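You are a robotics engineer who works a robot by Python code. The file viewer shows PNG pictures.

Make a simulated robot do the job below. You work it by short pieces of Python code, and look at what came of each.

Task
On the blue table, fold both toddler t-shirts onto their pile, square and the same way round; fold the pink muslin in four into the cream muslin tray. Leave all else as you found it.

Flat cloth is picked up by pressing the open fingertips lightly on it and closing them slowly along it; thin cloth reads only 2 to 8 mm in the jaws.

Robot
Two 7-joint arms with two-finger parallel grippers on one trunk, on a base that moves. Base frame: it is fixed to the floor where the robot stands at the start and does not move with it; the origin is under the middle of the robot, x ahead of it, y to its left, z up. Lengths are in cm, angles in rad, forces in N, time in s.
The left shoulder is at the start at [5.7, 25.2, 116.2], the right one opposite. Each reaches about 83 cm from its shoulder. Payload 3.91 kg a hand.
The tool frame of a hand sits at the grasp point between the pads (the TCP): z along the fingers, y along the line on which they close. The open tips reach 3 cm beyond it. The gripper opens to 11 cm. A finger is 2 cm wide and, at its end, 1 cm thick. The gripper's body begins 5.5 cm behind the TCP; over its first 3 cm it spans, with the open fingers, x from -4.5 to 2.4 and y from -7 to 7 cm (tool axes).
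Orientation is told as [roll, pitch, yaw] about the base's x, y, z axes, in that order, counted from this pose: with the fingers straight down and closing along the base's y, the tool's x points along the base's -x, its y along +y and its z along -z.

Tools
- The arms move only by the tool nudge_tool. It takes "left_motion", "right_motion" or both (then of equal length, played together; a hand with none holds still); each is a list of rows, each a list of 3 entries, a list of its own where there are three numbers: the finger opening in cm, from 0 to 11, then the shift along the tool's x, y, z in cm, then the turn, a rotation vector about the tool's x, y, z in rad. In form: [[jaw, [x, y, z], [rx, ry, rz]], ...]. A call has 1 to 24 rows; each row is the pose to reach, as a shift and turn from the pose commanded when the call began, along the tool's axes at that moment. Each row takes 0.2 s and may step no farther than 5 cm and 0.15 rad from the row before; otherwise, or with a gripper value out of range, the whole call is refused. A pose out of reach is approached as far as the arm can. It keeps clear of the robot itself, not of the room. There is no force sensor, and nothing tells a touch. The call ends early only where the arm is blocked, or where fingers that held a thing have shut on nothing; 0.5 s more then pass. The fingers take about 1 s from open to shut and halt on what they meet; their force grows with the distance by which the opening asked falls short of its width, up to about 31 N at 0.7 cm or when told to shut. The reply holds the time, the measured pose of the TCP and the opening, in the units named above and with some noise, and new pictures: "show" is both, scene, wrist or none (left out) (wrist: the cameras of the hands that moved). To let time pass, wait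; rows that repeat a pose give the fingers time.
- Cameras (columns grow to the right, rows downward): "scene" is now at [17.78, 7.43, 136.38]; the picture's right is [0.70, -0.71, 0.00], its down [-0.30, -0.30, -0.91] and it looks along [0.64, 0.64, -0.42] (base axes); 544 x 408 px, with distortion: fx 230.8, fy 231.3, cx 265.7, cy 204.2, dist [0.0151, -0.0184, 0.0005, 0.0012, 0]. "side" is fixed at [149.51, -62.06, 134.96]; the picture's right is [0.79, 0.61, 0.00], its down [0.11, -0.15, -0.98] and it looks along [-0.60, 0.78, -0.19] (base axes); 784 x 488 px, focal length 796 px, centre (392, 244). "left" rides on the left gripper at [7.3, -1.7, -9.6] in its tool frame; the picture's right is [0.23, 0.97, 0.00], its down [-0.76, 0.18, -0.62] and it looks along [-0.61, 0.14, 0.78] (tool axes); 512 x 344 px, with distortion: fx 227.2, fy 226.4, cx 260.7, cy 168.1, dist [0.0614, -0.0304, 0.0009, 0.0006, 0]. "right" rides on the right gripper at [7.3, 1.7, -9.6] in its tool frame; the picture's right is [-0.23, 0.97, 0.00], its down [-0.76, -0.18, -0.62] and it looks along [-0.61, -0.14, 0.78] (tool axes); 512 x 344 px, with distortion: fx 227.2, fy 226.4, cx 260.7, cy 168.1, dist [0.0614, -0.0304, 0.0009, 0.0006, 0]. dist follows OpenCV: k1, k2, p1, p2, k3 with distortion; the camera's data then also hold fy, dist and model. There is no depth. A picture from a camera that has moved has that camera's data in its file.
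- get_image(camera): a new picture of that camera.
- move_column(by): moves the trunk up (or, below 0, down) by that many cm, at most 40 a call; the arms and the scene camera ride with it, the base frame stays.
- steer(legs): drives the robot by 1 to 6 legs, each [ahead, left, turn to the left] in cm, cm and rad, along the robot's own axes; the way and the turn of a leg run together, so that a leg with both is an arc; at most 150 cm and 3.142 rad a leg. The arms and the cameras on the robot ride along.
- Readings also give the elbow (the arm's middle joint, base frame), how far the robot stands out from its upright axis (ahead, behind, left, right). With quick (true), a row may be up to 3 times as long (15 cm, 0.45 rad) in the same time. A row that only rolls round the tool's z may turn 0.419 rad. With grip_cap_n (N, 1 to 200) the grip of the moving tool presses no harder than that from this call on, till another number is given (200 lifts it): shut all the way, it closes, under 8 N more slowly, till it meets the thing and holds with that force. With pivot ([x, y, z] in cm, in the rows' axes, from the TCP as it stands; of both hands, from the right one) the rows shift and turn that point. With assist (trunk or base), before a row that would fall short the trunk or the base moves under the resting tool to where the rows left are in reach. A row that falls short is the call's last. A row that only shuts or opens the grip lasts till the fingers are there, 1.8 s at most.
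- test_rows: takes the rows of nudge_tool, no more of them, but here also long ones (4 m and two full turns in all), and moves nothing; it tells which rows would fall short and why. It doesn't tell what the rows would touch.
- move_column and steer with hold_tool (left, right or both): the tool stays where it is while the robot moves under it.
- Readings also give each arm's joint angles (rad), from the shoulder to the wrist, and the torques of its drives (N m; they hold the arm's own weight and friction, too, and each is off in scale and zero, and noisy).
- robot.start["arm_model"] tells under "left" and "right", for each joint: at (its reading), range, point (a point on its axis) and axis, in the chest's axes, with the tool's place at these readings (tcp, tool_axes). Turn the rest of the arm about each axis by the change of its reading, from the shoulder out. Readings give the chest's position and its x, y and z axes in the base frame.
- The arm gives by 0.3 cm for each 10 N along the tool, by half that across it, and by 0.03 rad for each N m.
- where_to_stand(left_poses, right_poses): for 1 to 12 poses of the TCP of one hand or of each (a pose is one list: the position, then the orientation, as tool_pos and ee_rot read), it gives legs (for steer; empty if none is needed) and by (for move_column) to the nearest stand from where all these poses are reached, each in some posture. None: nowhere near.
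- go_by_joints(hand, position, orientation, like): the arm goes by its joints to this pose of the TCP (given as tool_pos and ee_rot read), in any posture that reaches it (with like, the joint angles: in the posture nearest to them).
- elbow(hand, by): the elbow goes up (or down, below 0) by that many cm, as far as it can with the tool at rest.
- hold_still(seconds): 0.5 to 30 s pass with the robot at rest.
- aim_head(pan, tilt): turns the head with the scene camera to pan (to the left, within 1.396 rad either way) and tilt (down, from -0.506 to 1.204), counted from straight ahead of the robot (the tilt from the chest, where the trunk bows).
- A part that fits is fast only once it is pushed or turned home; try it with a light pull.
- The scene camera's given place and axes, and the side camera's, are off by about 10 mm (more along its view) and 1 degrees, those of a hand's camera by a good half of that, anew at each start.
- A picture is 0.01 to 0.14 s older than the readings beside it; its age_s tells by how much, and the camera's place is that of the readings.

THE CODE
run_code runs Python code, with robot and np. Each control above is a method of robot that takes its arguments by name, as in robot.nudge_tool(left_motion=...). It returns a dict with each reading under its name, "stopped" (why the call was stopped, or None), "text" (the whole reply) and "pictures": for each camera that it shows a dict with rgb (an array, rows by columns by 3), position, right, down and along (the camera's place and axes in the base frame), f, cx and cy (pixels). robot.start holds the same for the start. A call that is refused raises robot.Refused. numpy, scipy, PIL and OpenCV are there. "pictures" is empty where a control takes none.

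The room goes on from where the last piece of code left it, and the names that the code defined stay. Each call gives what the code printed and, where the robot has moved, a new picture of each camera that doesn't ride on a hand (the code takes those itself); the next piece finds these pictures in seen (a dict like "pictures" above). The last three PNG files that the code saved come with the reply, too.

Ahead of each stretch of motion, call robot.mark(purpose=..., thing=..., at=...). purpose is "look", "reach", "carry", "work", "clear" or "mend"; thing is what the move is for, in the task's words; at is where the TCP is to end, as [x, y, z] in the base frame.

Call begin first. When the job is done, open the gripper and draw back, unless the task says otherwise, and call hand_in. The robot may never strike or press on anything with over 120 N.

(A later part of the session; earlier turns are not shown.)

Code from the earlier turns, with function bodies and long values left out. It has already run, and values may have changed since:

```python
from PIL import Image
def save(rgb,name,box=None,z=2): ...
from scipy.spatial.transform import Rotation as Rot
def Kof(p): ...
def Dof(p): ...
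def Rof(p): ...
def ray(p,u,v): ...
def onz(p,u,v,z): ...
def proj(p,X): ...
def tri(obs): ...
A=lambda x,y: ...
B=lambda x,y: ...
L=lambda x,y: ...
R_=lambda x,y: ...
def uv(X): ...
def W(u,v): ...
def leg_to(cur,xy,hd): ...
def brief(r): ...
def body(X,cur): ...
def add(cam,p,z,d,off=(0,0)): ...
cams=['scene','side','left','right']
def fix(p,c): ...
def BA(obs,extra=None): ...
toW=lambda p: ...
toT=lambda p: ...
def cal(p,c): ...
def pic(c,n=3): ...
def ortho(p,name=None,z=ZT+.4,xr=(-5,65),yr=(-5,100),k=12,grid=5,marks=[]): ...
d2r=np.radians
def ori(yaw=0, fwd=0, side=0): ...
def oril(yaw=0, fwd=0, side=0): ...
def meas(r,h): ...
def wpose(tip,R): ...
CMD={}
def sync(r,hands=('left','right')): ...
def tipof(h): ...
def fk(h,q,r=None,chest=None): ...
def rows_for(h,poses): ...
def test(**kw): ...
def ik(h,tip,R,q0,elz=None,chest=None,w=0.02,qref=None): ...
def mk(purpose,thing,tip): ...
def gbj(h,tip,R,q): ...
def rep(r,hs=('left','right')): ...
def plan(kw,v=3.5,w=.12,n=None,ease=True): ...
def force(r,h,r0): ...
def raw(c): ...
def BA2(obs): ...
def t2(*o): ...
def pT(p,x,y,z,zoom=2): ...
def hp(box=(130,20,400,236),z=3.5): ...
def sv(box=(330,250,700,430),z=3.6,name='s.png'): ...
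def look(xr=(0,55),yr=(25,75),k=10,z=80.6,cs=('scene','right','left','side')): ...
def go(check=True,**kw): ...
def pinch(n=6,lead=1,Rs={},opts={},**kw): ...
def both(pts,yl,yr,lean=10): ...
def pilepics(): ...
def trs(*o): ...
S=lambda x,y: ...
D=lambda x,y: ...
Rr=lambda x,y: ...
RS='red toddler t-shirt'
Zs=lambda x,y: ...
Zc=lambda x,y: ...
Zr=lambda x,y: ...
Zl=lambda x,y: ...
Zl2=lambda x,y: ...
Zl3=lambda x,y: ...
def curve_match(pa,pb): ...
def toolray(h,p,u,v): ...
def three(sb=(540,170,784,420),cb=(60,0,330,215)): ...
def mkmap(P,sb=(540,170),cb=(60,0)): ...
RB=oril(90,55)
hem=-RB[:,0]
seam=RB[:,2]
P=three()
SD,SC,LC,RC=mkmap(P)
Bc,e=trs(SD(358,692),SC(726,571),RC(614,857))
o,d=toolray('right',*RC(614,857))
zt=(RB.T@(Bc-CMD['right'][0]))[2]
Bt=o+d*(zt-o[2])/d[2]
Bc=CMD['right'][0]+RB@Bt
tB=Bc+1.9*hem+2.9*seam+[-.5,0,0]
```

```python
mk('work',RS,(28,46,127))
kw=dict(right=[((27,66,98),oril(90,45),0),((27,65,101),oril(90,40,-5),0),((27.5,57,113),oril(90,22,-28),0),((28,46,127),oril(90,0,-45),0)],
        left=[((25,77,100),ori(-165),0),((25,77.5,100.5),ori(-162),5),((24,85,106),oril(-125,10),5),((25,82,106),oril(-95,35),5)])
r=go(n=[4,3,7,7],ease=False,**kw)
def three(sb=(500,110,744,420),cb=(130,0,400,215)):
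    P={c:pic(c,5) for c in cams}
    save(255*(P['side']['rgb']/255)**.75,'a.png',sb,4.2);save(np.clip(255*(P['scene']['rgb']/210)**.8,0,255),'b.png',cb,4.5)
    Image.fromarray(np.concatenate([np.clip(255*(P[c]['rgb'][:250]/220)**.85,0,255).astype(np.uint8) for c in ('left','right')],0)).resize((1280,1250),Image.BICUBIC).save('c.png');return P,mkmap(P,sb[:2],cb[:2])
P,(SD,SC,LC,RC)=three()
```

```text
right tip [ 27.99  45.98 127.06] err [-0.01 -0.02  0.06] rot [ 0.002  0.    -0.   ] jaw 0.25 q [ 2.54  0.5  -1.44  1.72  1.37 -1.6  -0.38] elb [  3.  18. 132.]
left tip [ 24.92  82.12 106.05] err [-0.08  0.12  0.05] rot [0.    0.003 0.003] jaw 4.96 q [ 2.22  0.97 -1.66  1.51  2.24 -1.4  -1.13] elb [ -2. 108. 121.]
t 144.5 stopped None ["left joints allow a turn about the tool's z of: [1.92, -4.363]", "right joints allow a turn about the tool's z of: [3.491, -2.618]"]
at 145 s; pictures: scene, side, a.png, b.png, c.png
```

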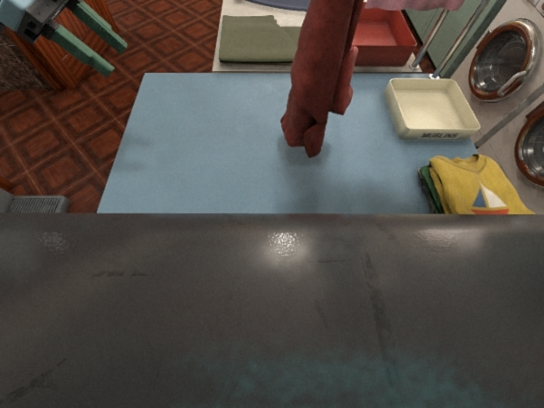

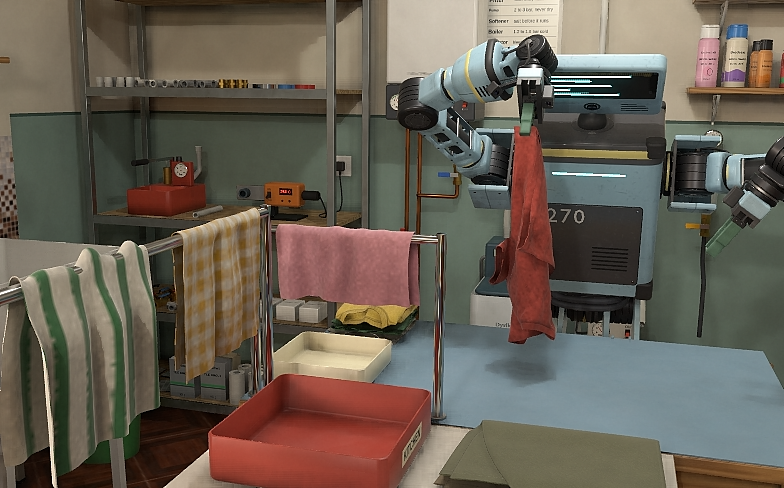

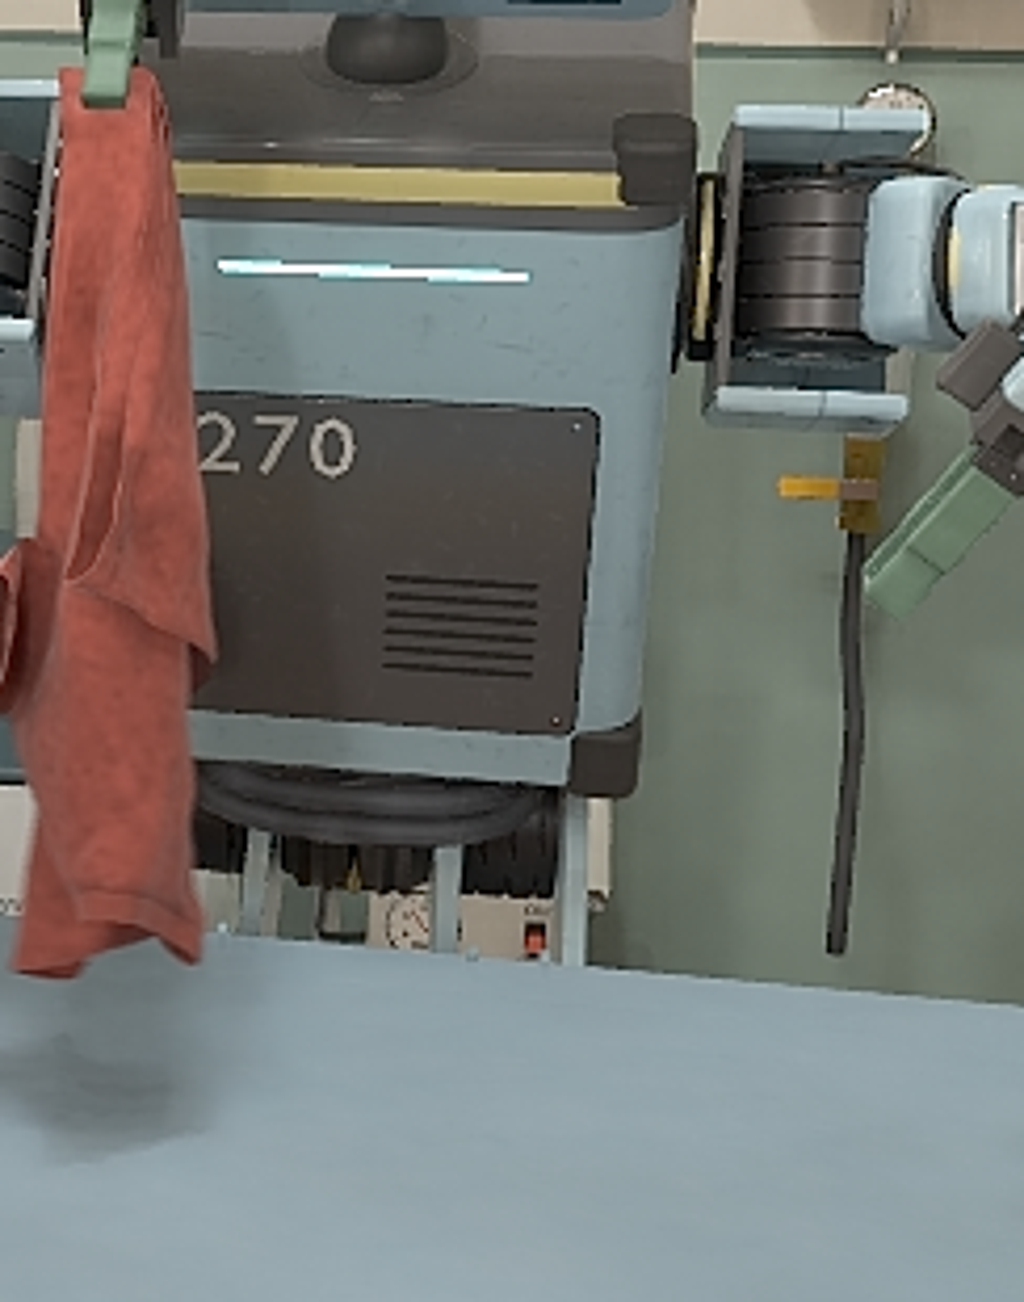

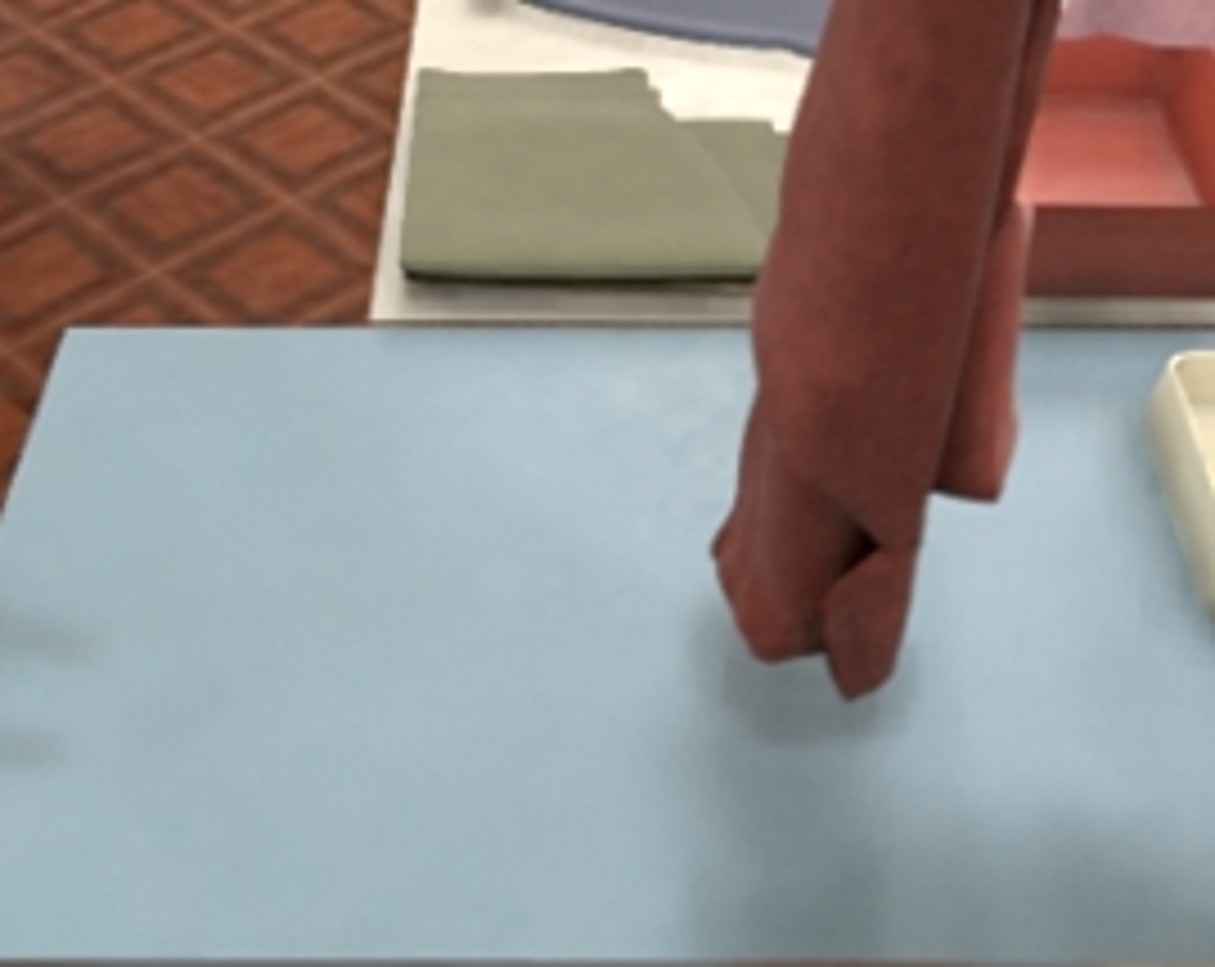

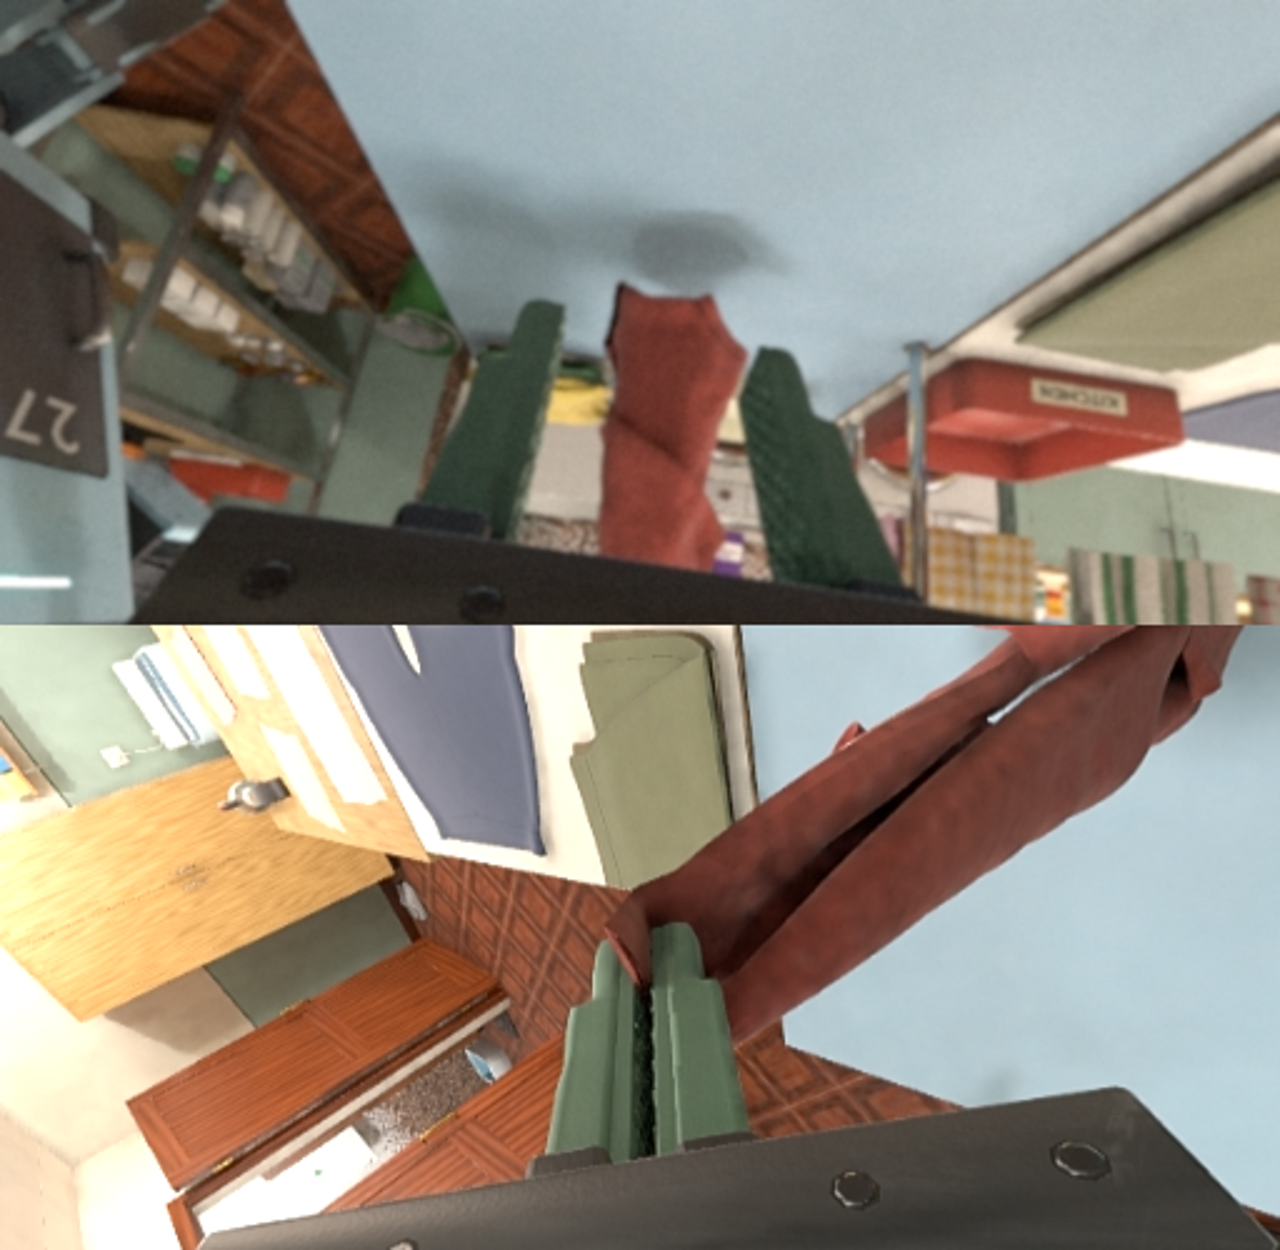

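```python
P={c:pic(c,10) for c in cams}
save(255*(P['side']['rgb']/255)**.7,'a.png',(480,115,575,355),5.5)
save(np.clip(255*(P['left']['rgb']/220)**.85,0,255),'b.png',(220,100,320,240),8)
save(np.clip(255*(P['right']['rgb']/180)**.8,0,255),'c.png',(230,0,512,180),4.5)
SD,SC,LC,RC=mkmap(P,(500,110),(130,0))
print(trs(SD(63,582),RC(857,722)),trs(SD(63,582),RC(857,722),LC(725,535)))
```

```text
(array([ 34.2,  45.8, 105.6]), [0.2, 0.2]) (array([ 34.4,  45.8, 105.9]), [0.3, 0.4, 0.4])
at 148 s; pictures: a.png, b.png, c.png
```

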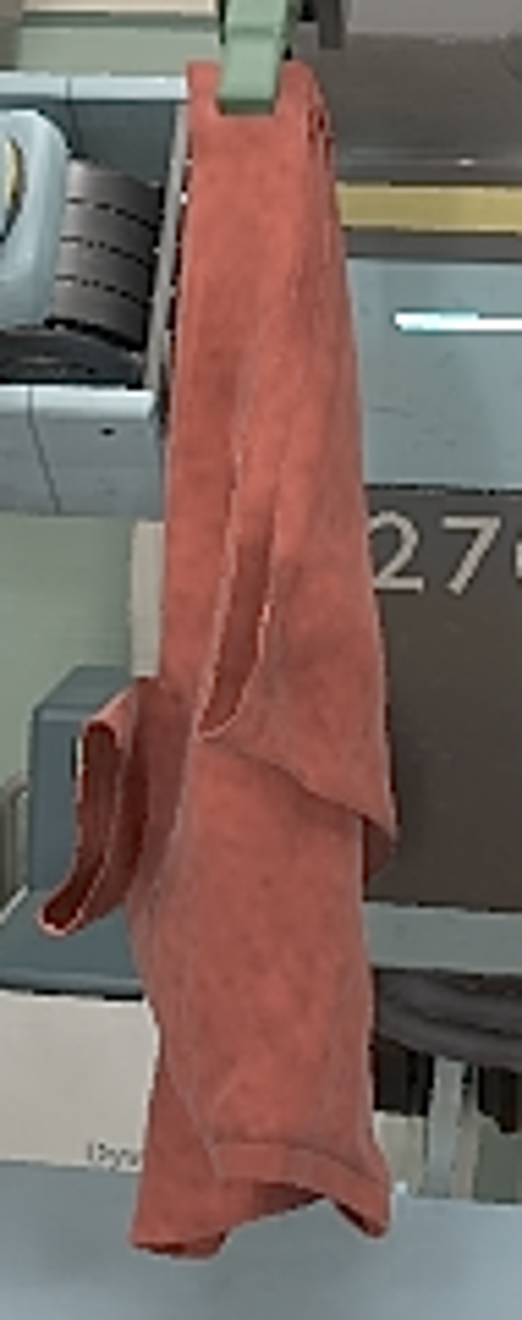

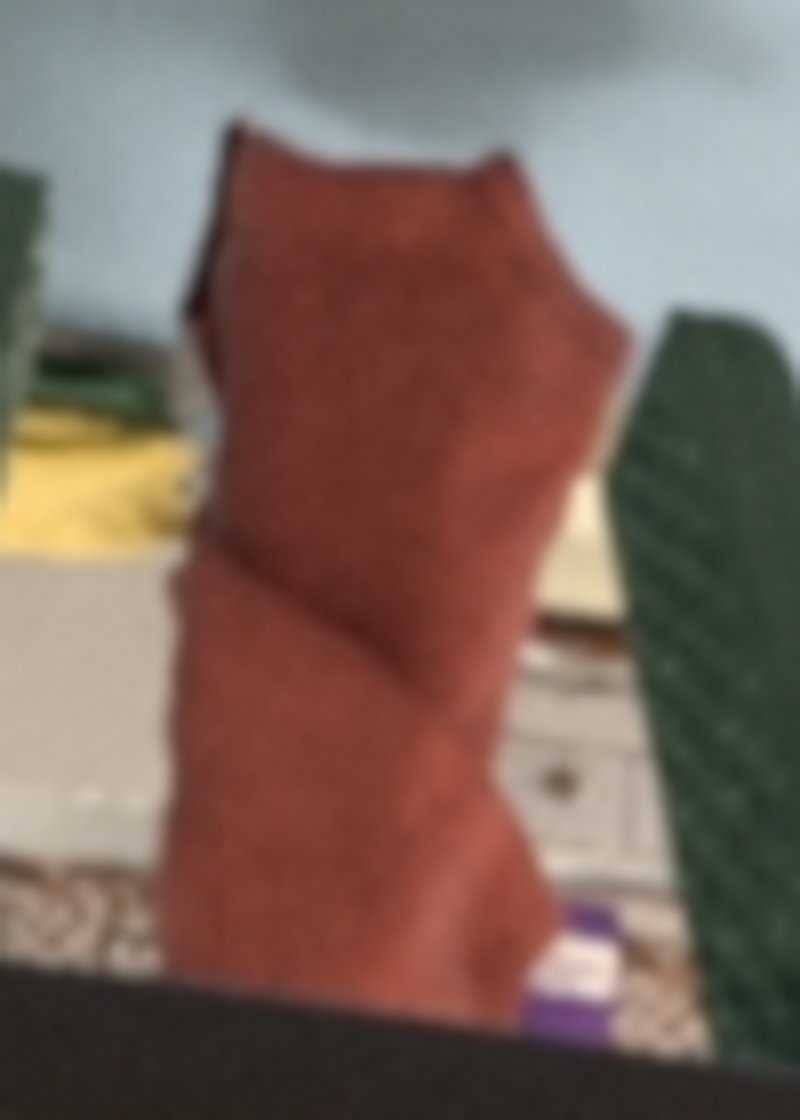

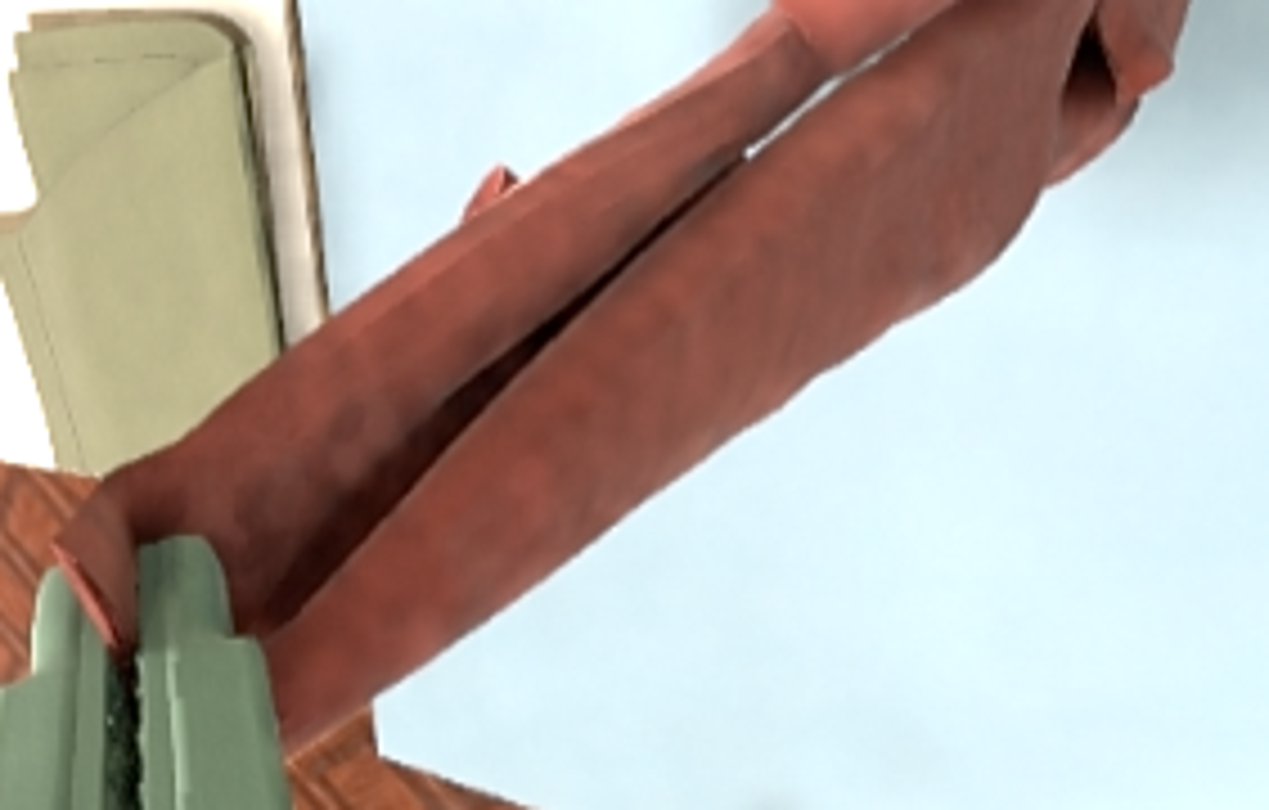

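```python
print('seam pt',trs((P['side'],480+392/5.5,115+840/5.5),(P['left'],220+290/8,100+595/8)))
Rz=lambda a:Rot.from_euler('z',d2r(a)).as_matrix()
Rh=oril(90,0,-45)
mk('reach',RS,(18,57,106))
r=go(w=.1,right=[((24,48,126.5),Rz(52)@Rh,0),((20,50,126),Rz(105)@Rh,0)],left=[((25,76,108),oril(-108,48),5),((24,69,110),oril(-120,60),5)])
P,(SD,SC,LC,RC)=three()
```

```text
seam pt (array([ 25.8,  52. , 100.4]), [0.1, 0.1])
right tip [ 19.99  49.95 126.04] err [-0.01 -0.05  0.04] rot [-0.001 -0.002 -0.002] jaw 0.25 q [ 2.17  0.51 -1.02  1.36  2.21 -1.66 -2.27] elb [  6.  18. 123.]
left tip [ 23.94  69.1  110.05] err [-0.06  0.1   0.05] rot [-0.002  0.     0.006] jaw 4.96 q [ 2.    0.64 -1.42  1.2   2.57 -1.6  -1.42] elb [  6. 100. 117.]
t 152.1 stopped None ["left joints allow a turn about the tool's z of: [1.745, -4.538]", "right joints allow a turn about the tool's z of: [5.585, -0.873]"]
at 152 s; pictures: scene, side, a.png, b.png, c.png
```

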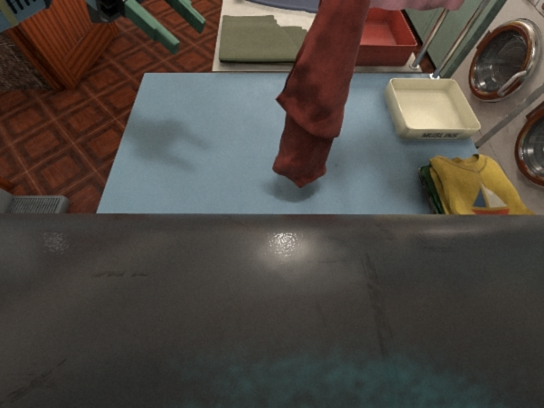

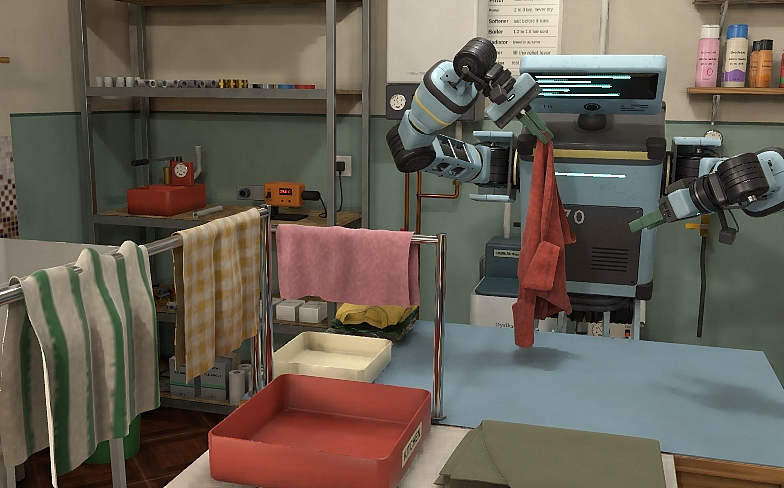

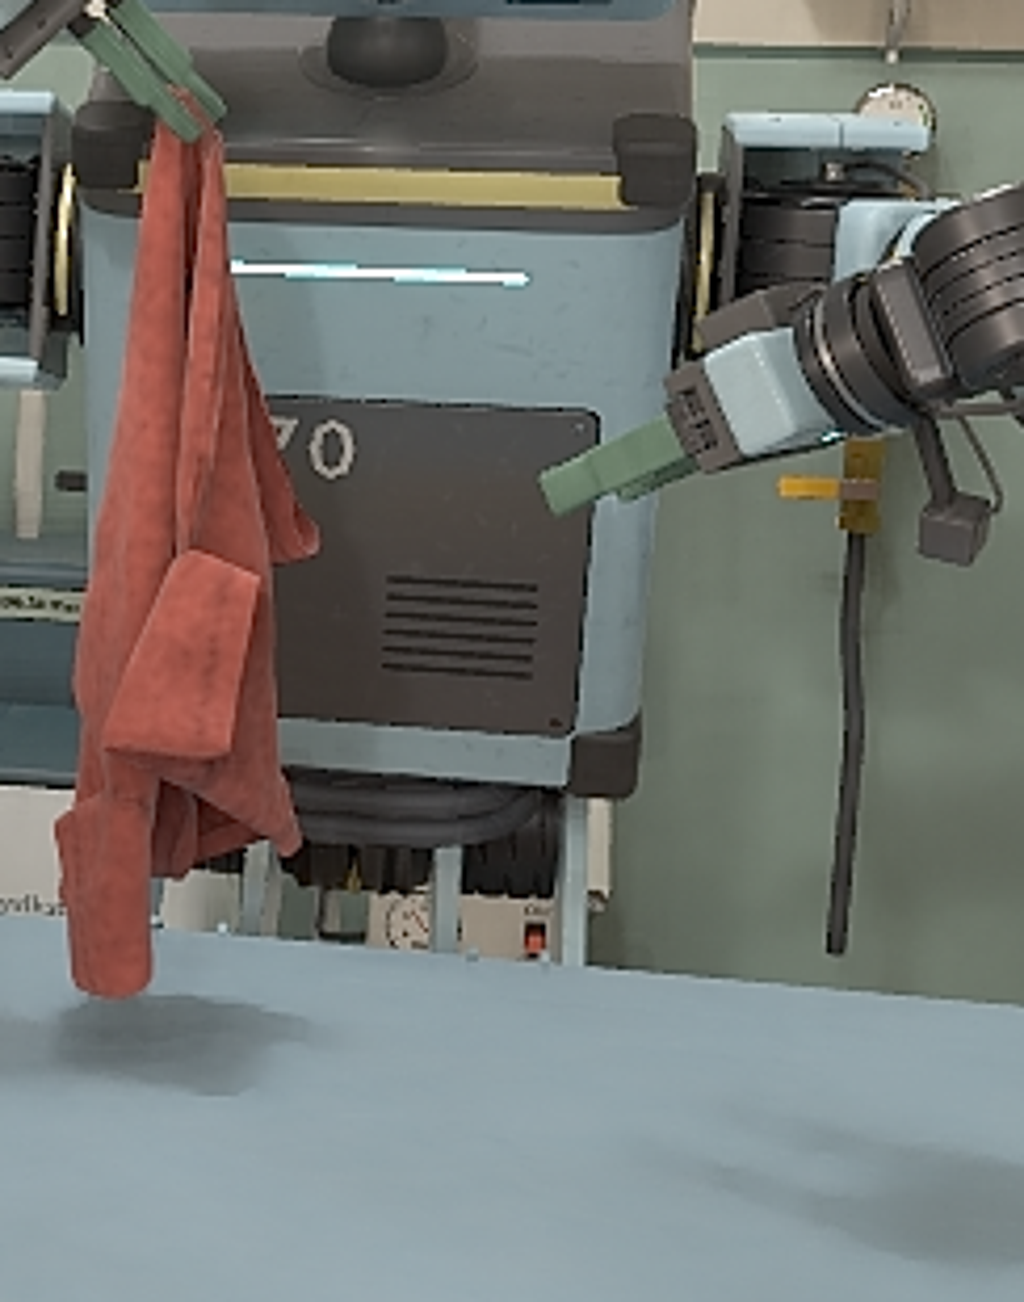

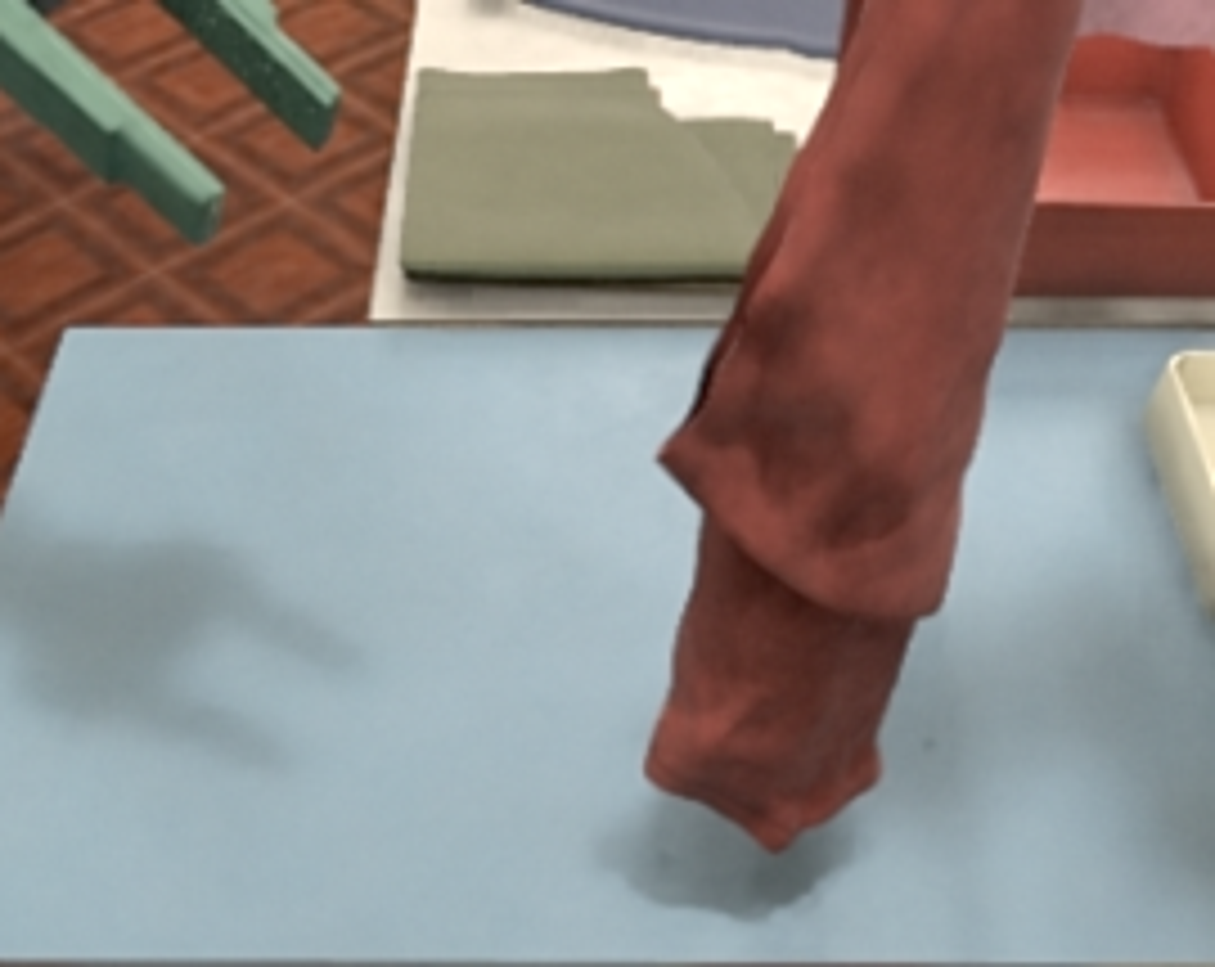

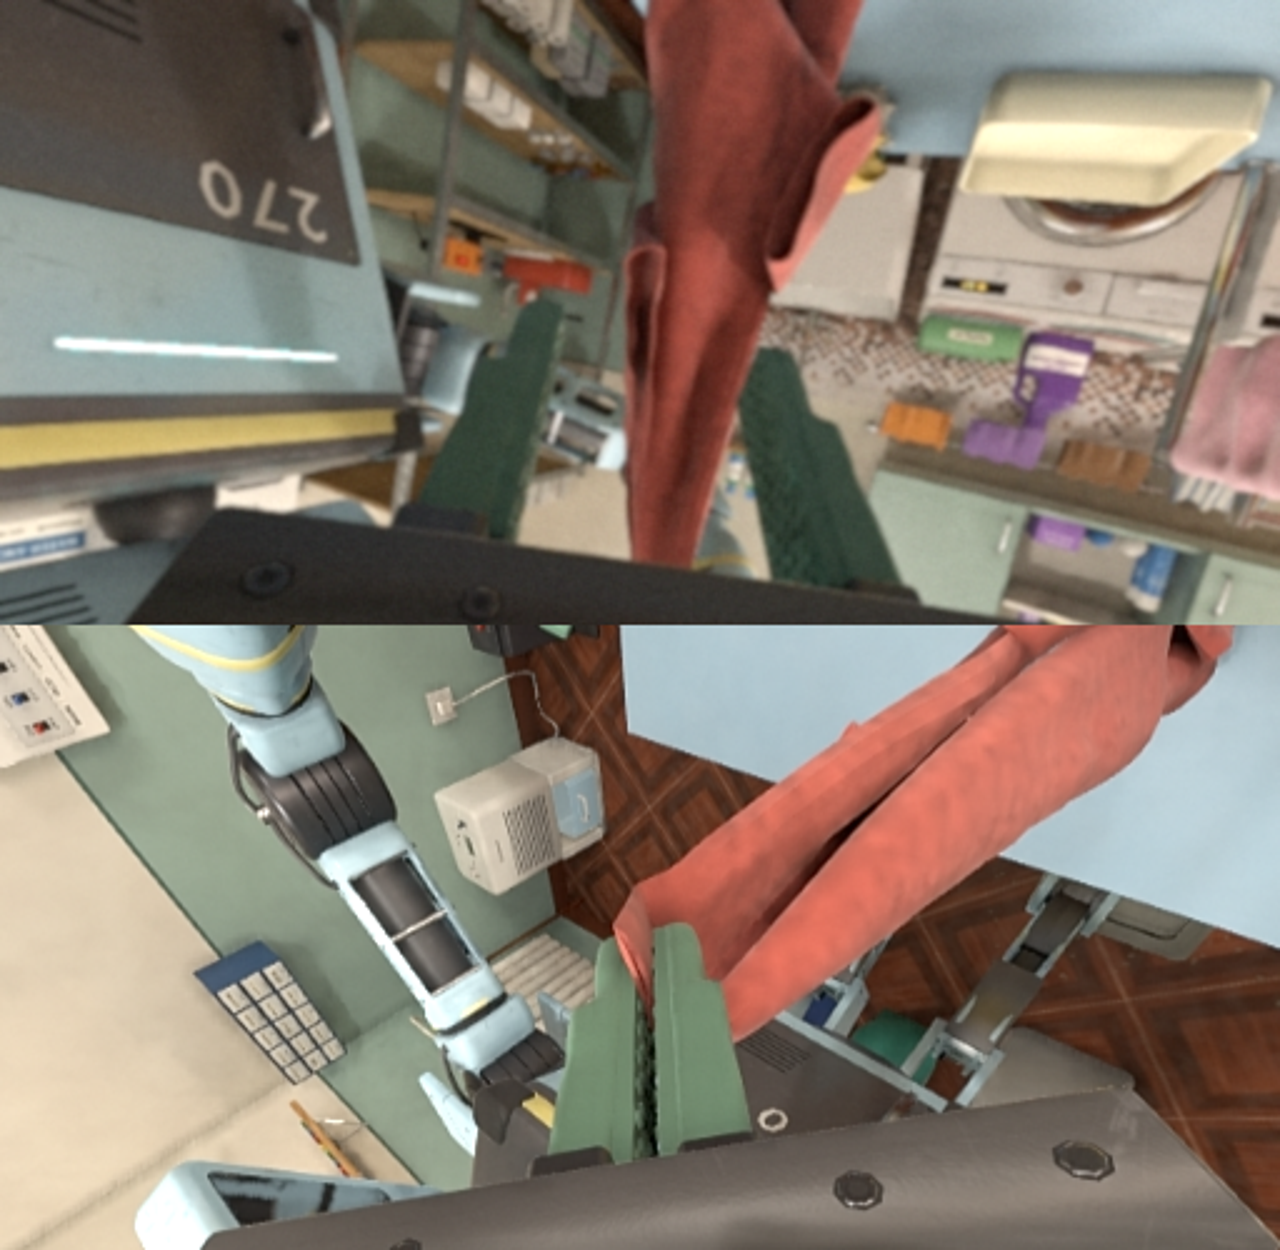

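```python
Ac,e=trs(SD(318,550),SC(658,458),LC(648,247));print(Ac,e)
def on_curve(fa,pa,ob):
    pa=np.array(pa,float);pts=np.concatenate([np.linspace(pa[i],pa[i+1],40) for i in range(len(pa)-1)]);best=None
    for a in pts:
        o1,d1=ray(*fa(*a));o2,d2=ray(*ob);n=np.cross(d1,d2);e=abs((o2-o1)@n)/np.linalg.norm(n)
        if best is None or e<best[0]:best=(e,a)
    return trs(fa(*best[1]),ob)
print('hem',[on_curve(SD,[(318,530),(290,480),(262,420),(240,350),(228,280)],LC(*q)) for q in ((660,300),(655,380))])
print('seam',[on_curve(SC,[(660,460),(710,510),(770,575),(850,610)],LC(*q)) for q in ((636,225),(645,207))])
save(np.clip(255*(pic('left',10)['rgb']/200)**.85,0,255),'b.png',(210,50,330,200),7)
```

```text
[ 16.5  56.  104.8] [0.3, 0.1, 0.4]
hem [(array([ 17.3,  54.8, 107.7]), [0.0, 0.0]), (array([ 17.1,  52.6, 112. ]), [0.0, 0.0])]
seam [(array([ 14.8,  54.1, 103.9]), [0.0, 0.0]), (array([ 14.5,  52.8, 102.6]), [0.0, 0.0])]
at 153 s; pictures: b.png
```

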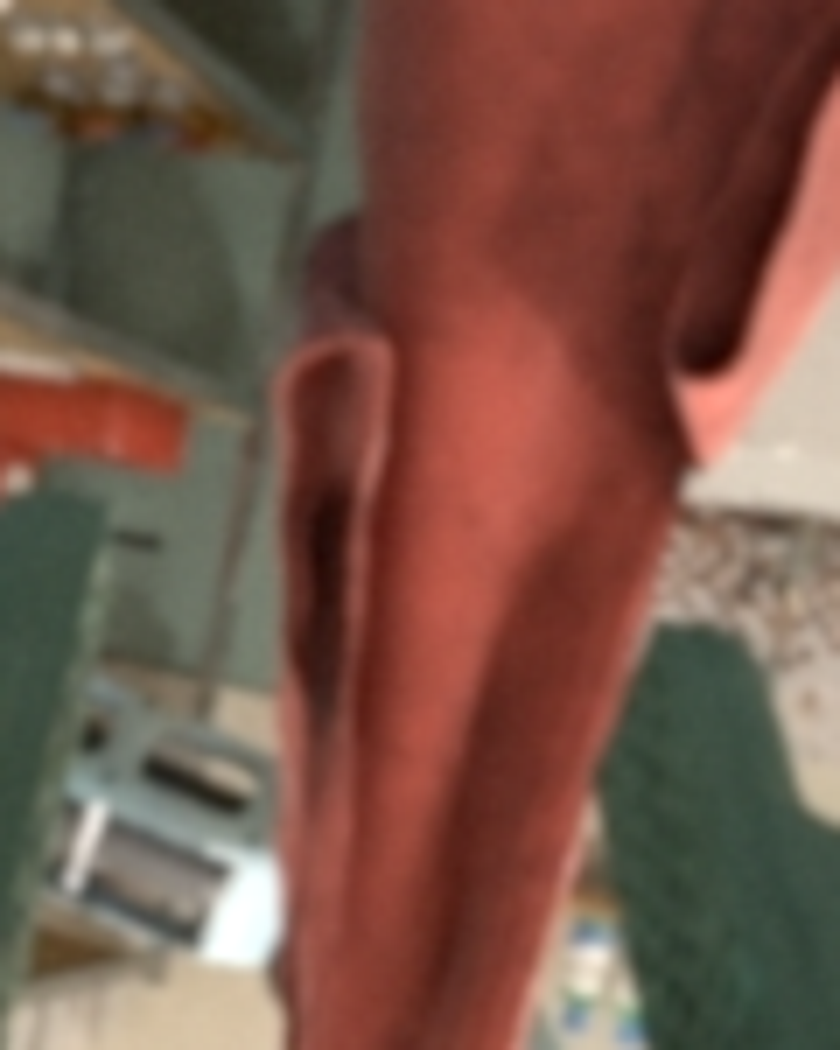

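```python
RAa=oril(-120,62);tA=np.array([15.3,53.4,105.4])
r=go(v=2.5,left=[(tA-5.5*RAa[:,2],RAa,3.2)])
pl5=pic('left',10);save(np.clip(255*(pl5['rgb']/200)**.85,0,255),'b.png',(180,50,350,230),6)
save(np.clip(255*(pic('scene',8)['rgb']/200)**.85,0,255),'a.png',(210,20,350,150),7)
```

```text
left tip [ 17.71  57.67 107.98] err [-0.02  0.06 -0.  ] rot [-0.001 -0.002 -0.002] jaw 3.33 q [ 1.93  0.57 -1.41  1.51  2.52 -1.26 -1.26] elb [  7.  97. 115.]
t 155.2 stopped None ["left joints allow a turn about the tool's z of: [1.92, -4.363]"]
at 155 s; pictures: scene, side, b.png, a.png
```

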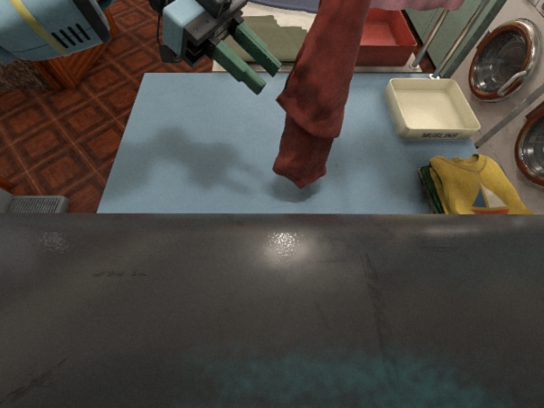

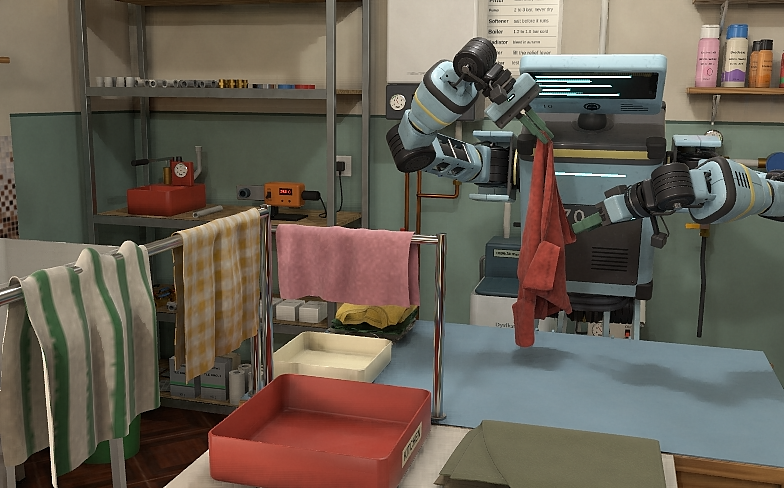

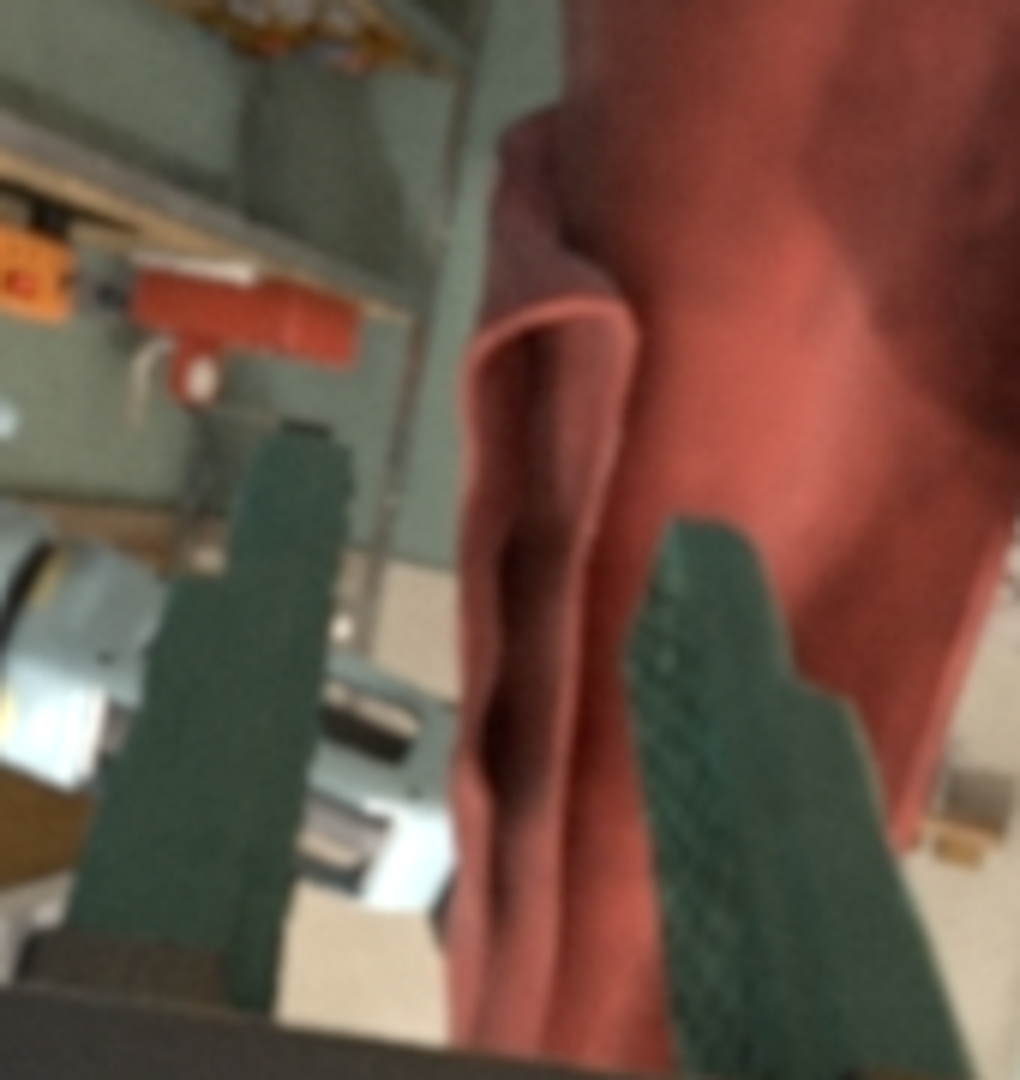

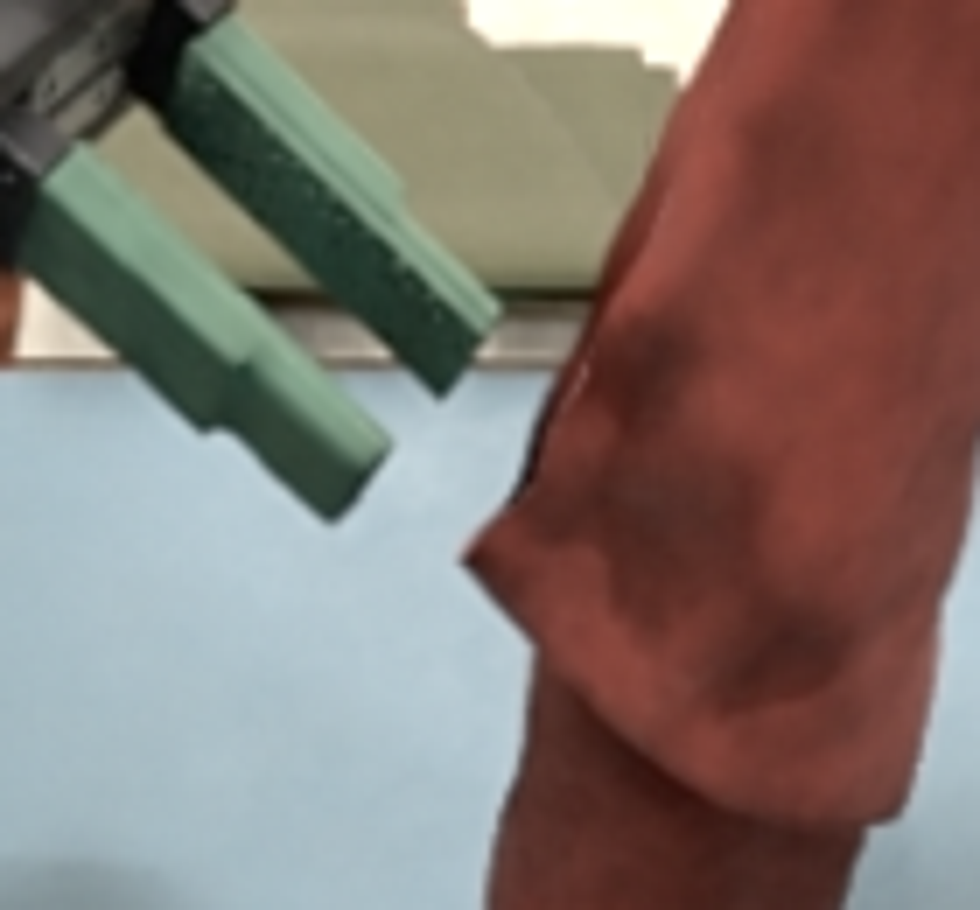

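```python
ys=[]
for q in ((637,340),(465,380),(590,560),(460,560),(575,305)):
    o,d=toolray('left',pl5,180+q[0]/6-.5,50+q[1]/6-.5);X=o+d*(6-o[2])/d[2];print(q,X.round(2));ys.append(X[1])
dy=np.mean(ys[:4]);print(dy)
t1=tA+dy*RAa[:,1]
r=go(n=[1,4,3],ease=False,left=[(t1-4.8*RAa[:,2],RAa,3.2),(t1+.2*RAa[:,2],RAa,3.2),(t1+.2*RAa[:,2],RAa,0)])
save(np.clip(255*(pic('left',10)['rgb']/200)**.85,0,255),'b.png',(180,50,350,230),5)
save(np.clip(255*(pic('scene',8)['rgb']/200)**.85,0,255),'a.png',(210,20,350,150),6)
```

```text
(637, 340) [1.37 1.27 6.  ]
(465, 380) [ 0.41 -0.64  6.  ]
(590, 560) [-1.76  1.55  6.  ]
(460, 560) [-2.16 -0.16  6.  ]
(575, 305) [1.63 0.43 6.  ]
0.5055824966964966
left tip [ 15.59  53.02 105.31] err [-0.06  0.02 -0.  ] rot [ 0.002 -0.001 -0.003] jaw 0.28 q [ 1.9   0.5  -1.45  1.57  2.47 -1.14 -1.22] elb [  8.  95. 114.]
t 162.2 stopped None ["left joints allow a turn about the tool's z of: [2.094, -4.363]"]
at 162 s; pictures: scene, side, b.png, a.png
```

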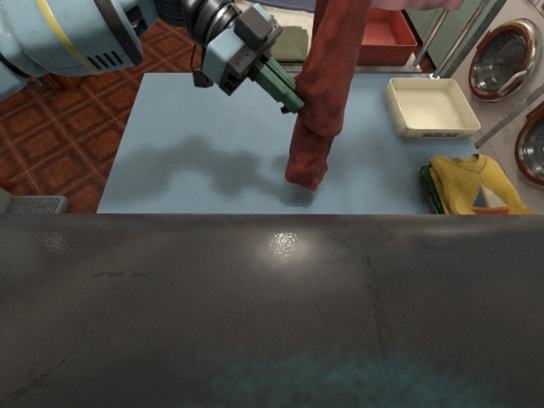

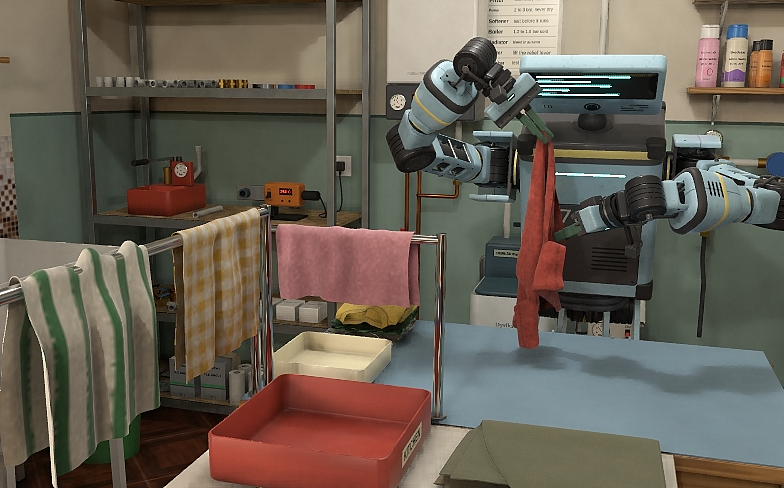

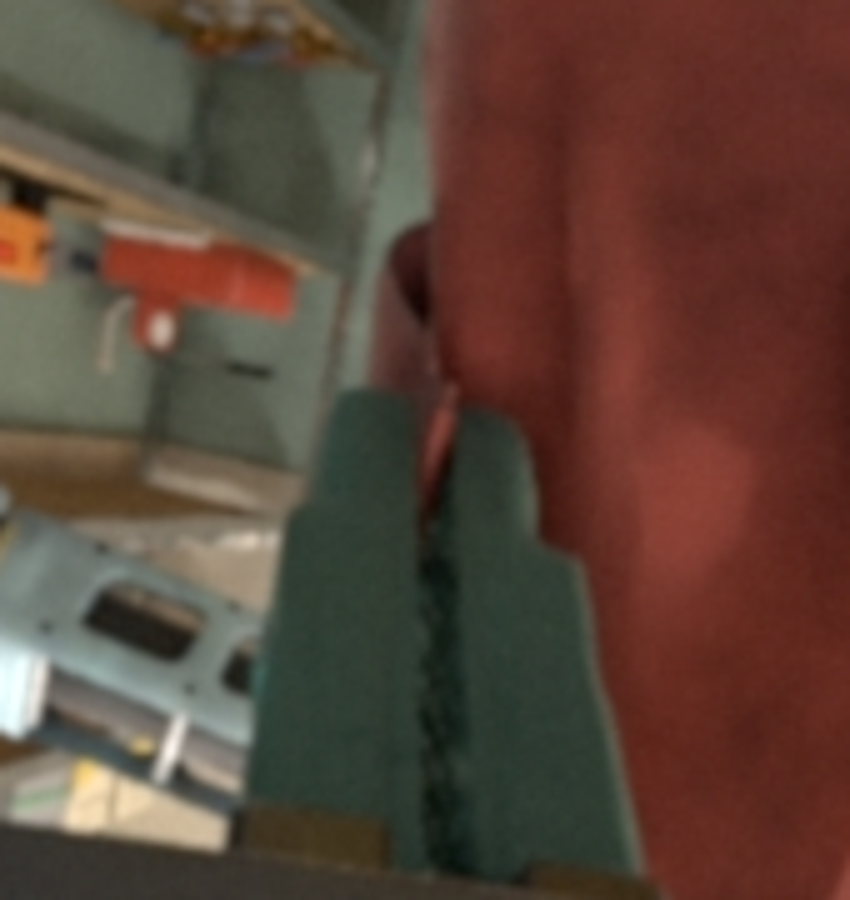

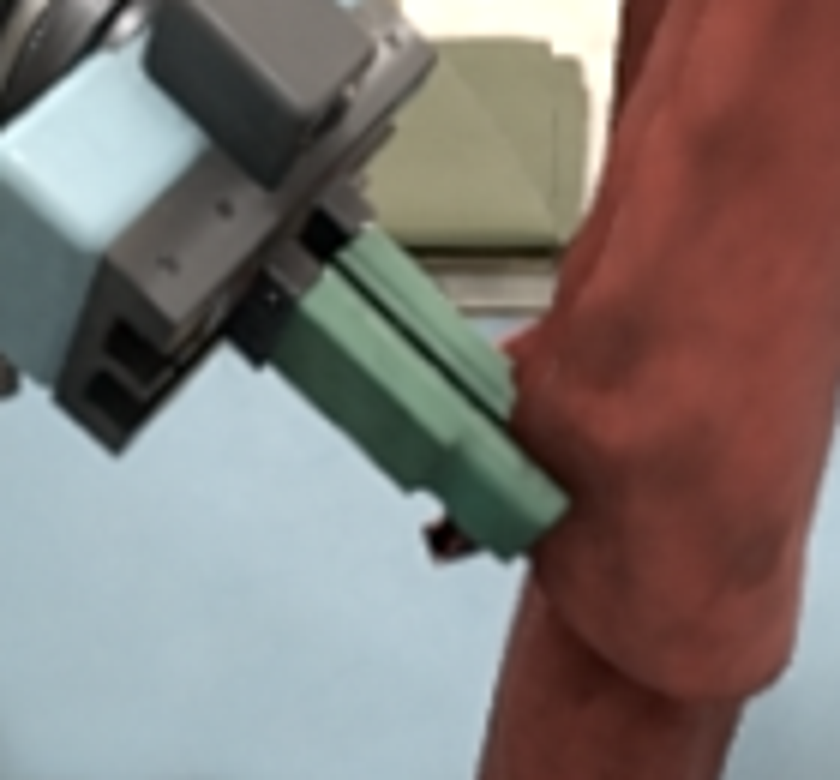

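```python
mk('work',RS,(32,68.5,123))
kw=dict(right=[((22,48,125),Rz(80)@Rh,0),((26,46,124),Rz(40)@Rh,0),((32,45.5,123),Rh,0)],
        left=[((19,59.5,107.5),oril(-112,50,10),0),((25,66,115),oril(-100,25,28),0),((32,68.5,123),oril(-90,0,45),0)])
r=go(w=.1,v=2.5,**kw)
P,(SD,SC,LC,RC)=three((460,110,704,420))
```

```text
right tip [ 31.95  45.45 123.06] err [-0.05 -0.05  0.06] rot [ 0.002 -0.002 -0.   ] jaw 0.25 q [ 2.43  0.5  -1.46  1.68  1.26 -1.53 -0.41] elb [  4.  18. 130.]
left tip [ 31.9   68.62 123.03] err [-0.1   0.12  0.03] rot [-0.    -0.002 -0.002] jaw 0.28 q [ 2.67  0.5  -1.78  1.69  1.44 -1.33 -0.35] elb [  2.  96. 135.]
t 166.8 stopped None ["left joints allow a turn about the tool's z of: [2.618, -3.316]", "right joints allow a turn about the tool's z of: [3.665, -2.618]"]
at 167 s; pictures: scene, side, a.png, b.png, c.png
```

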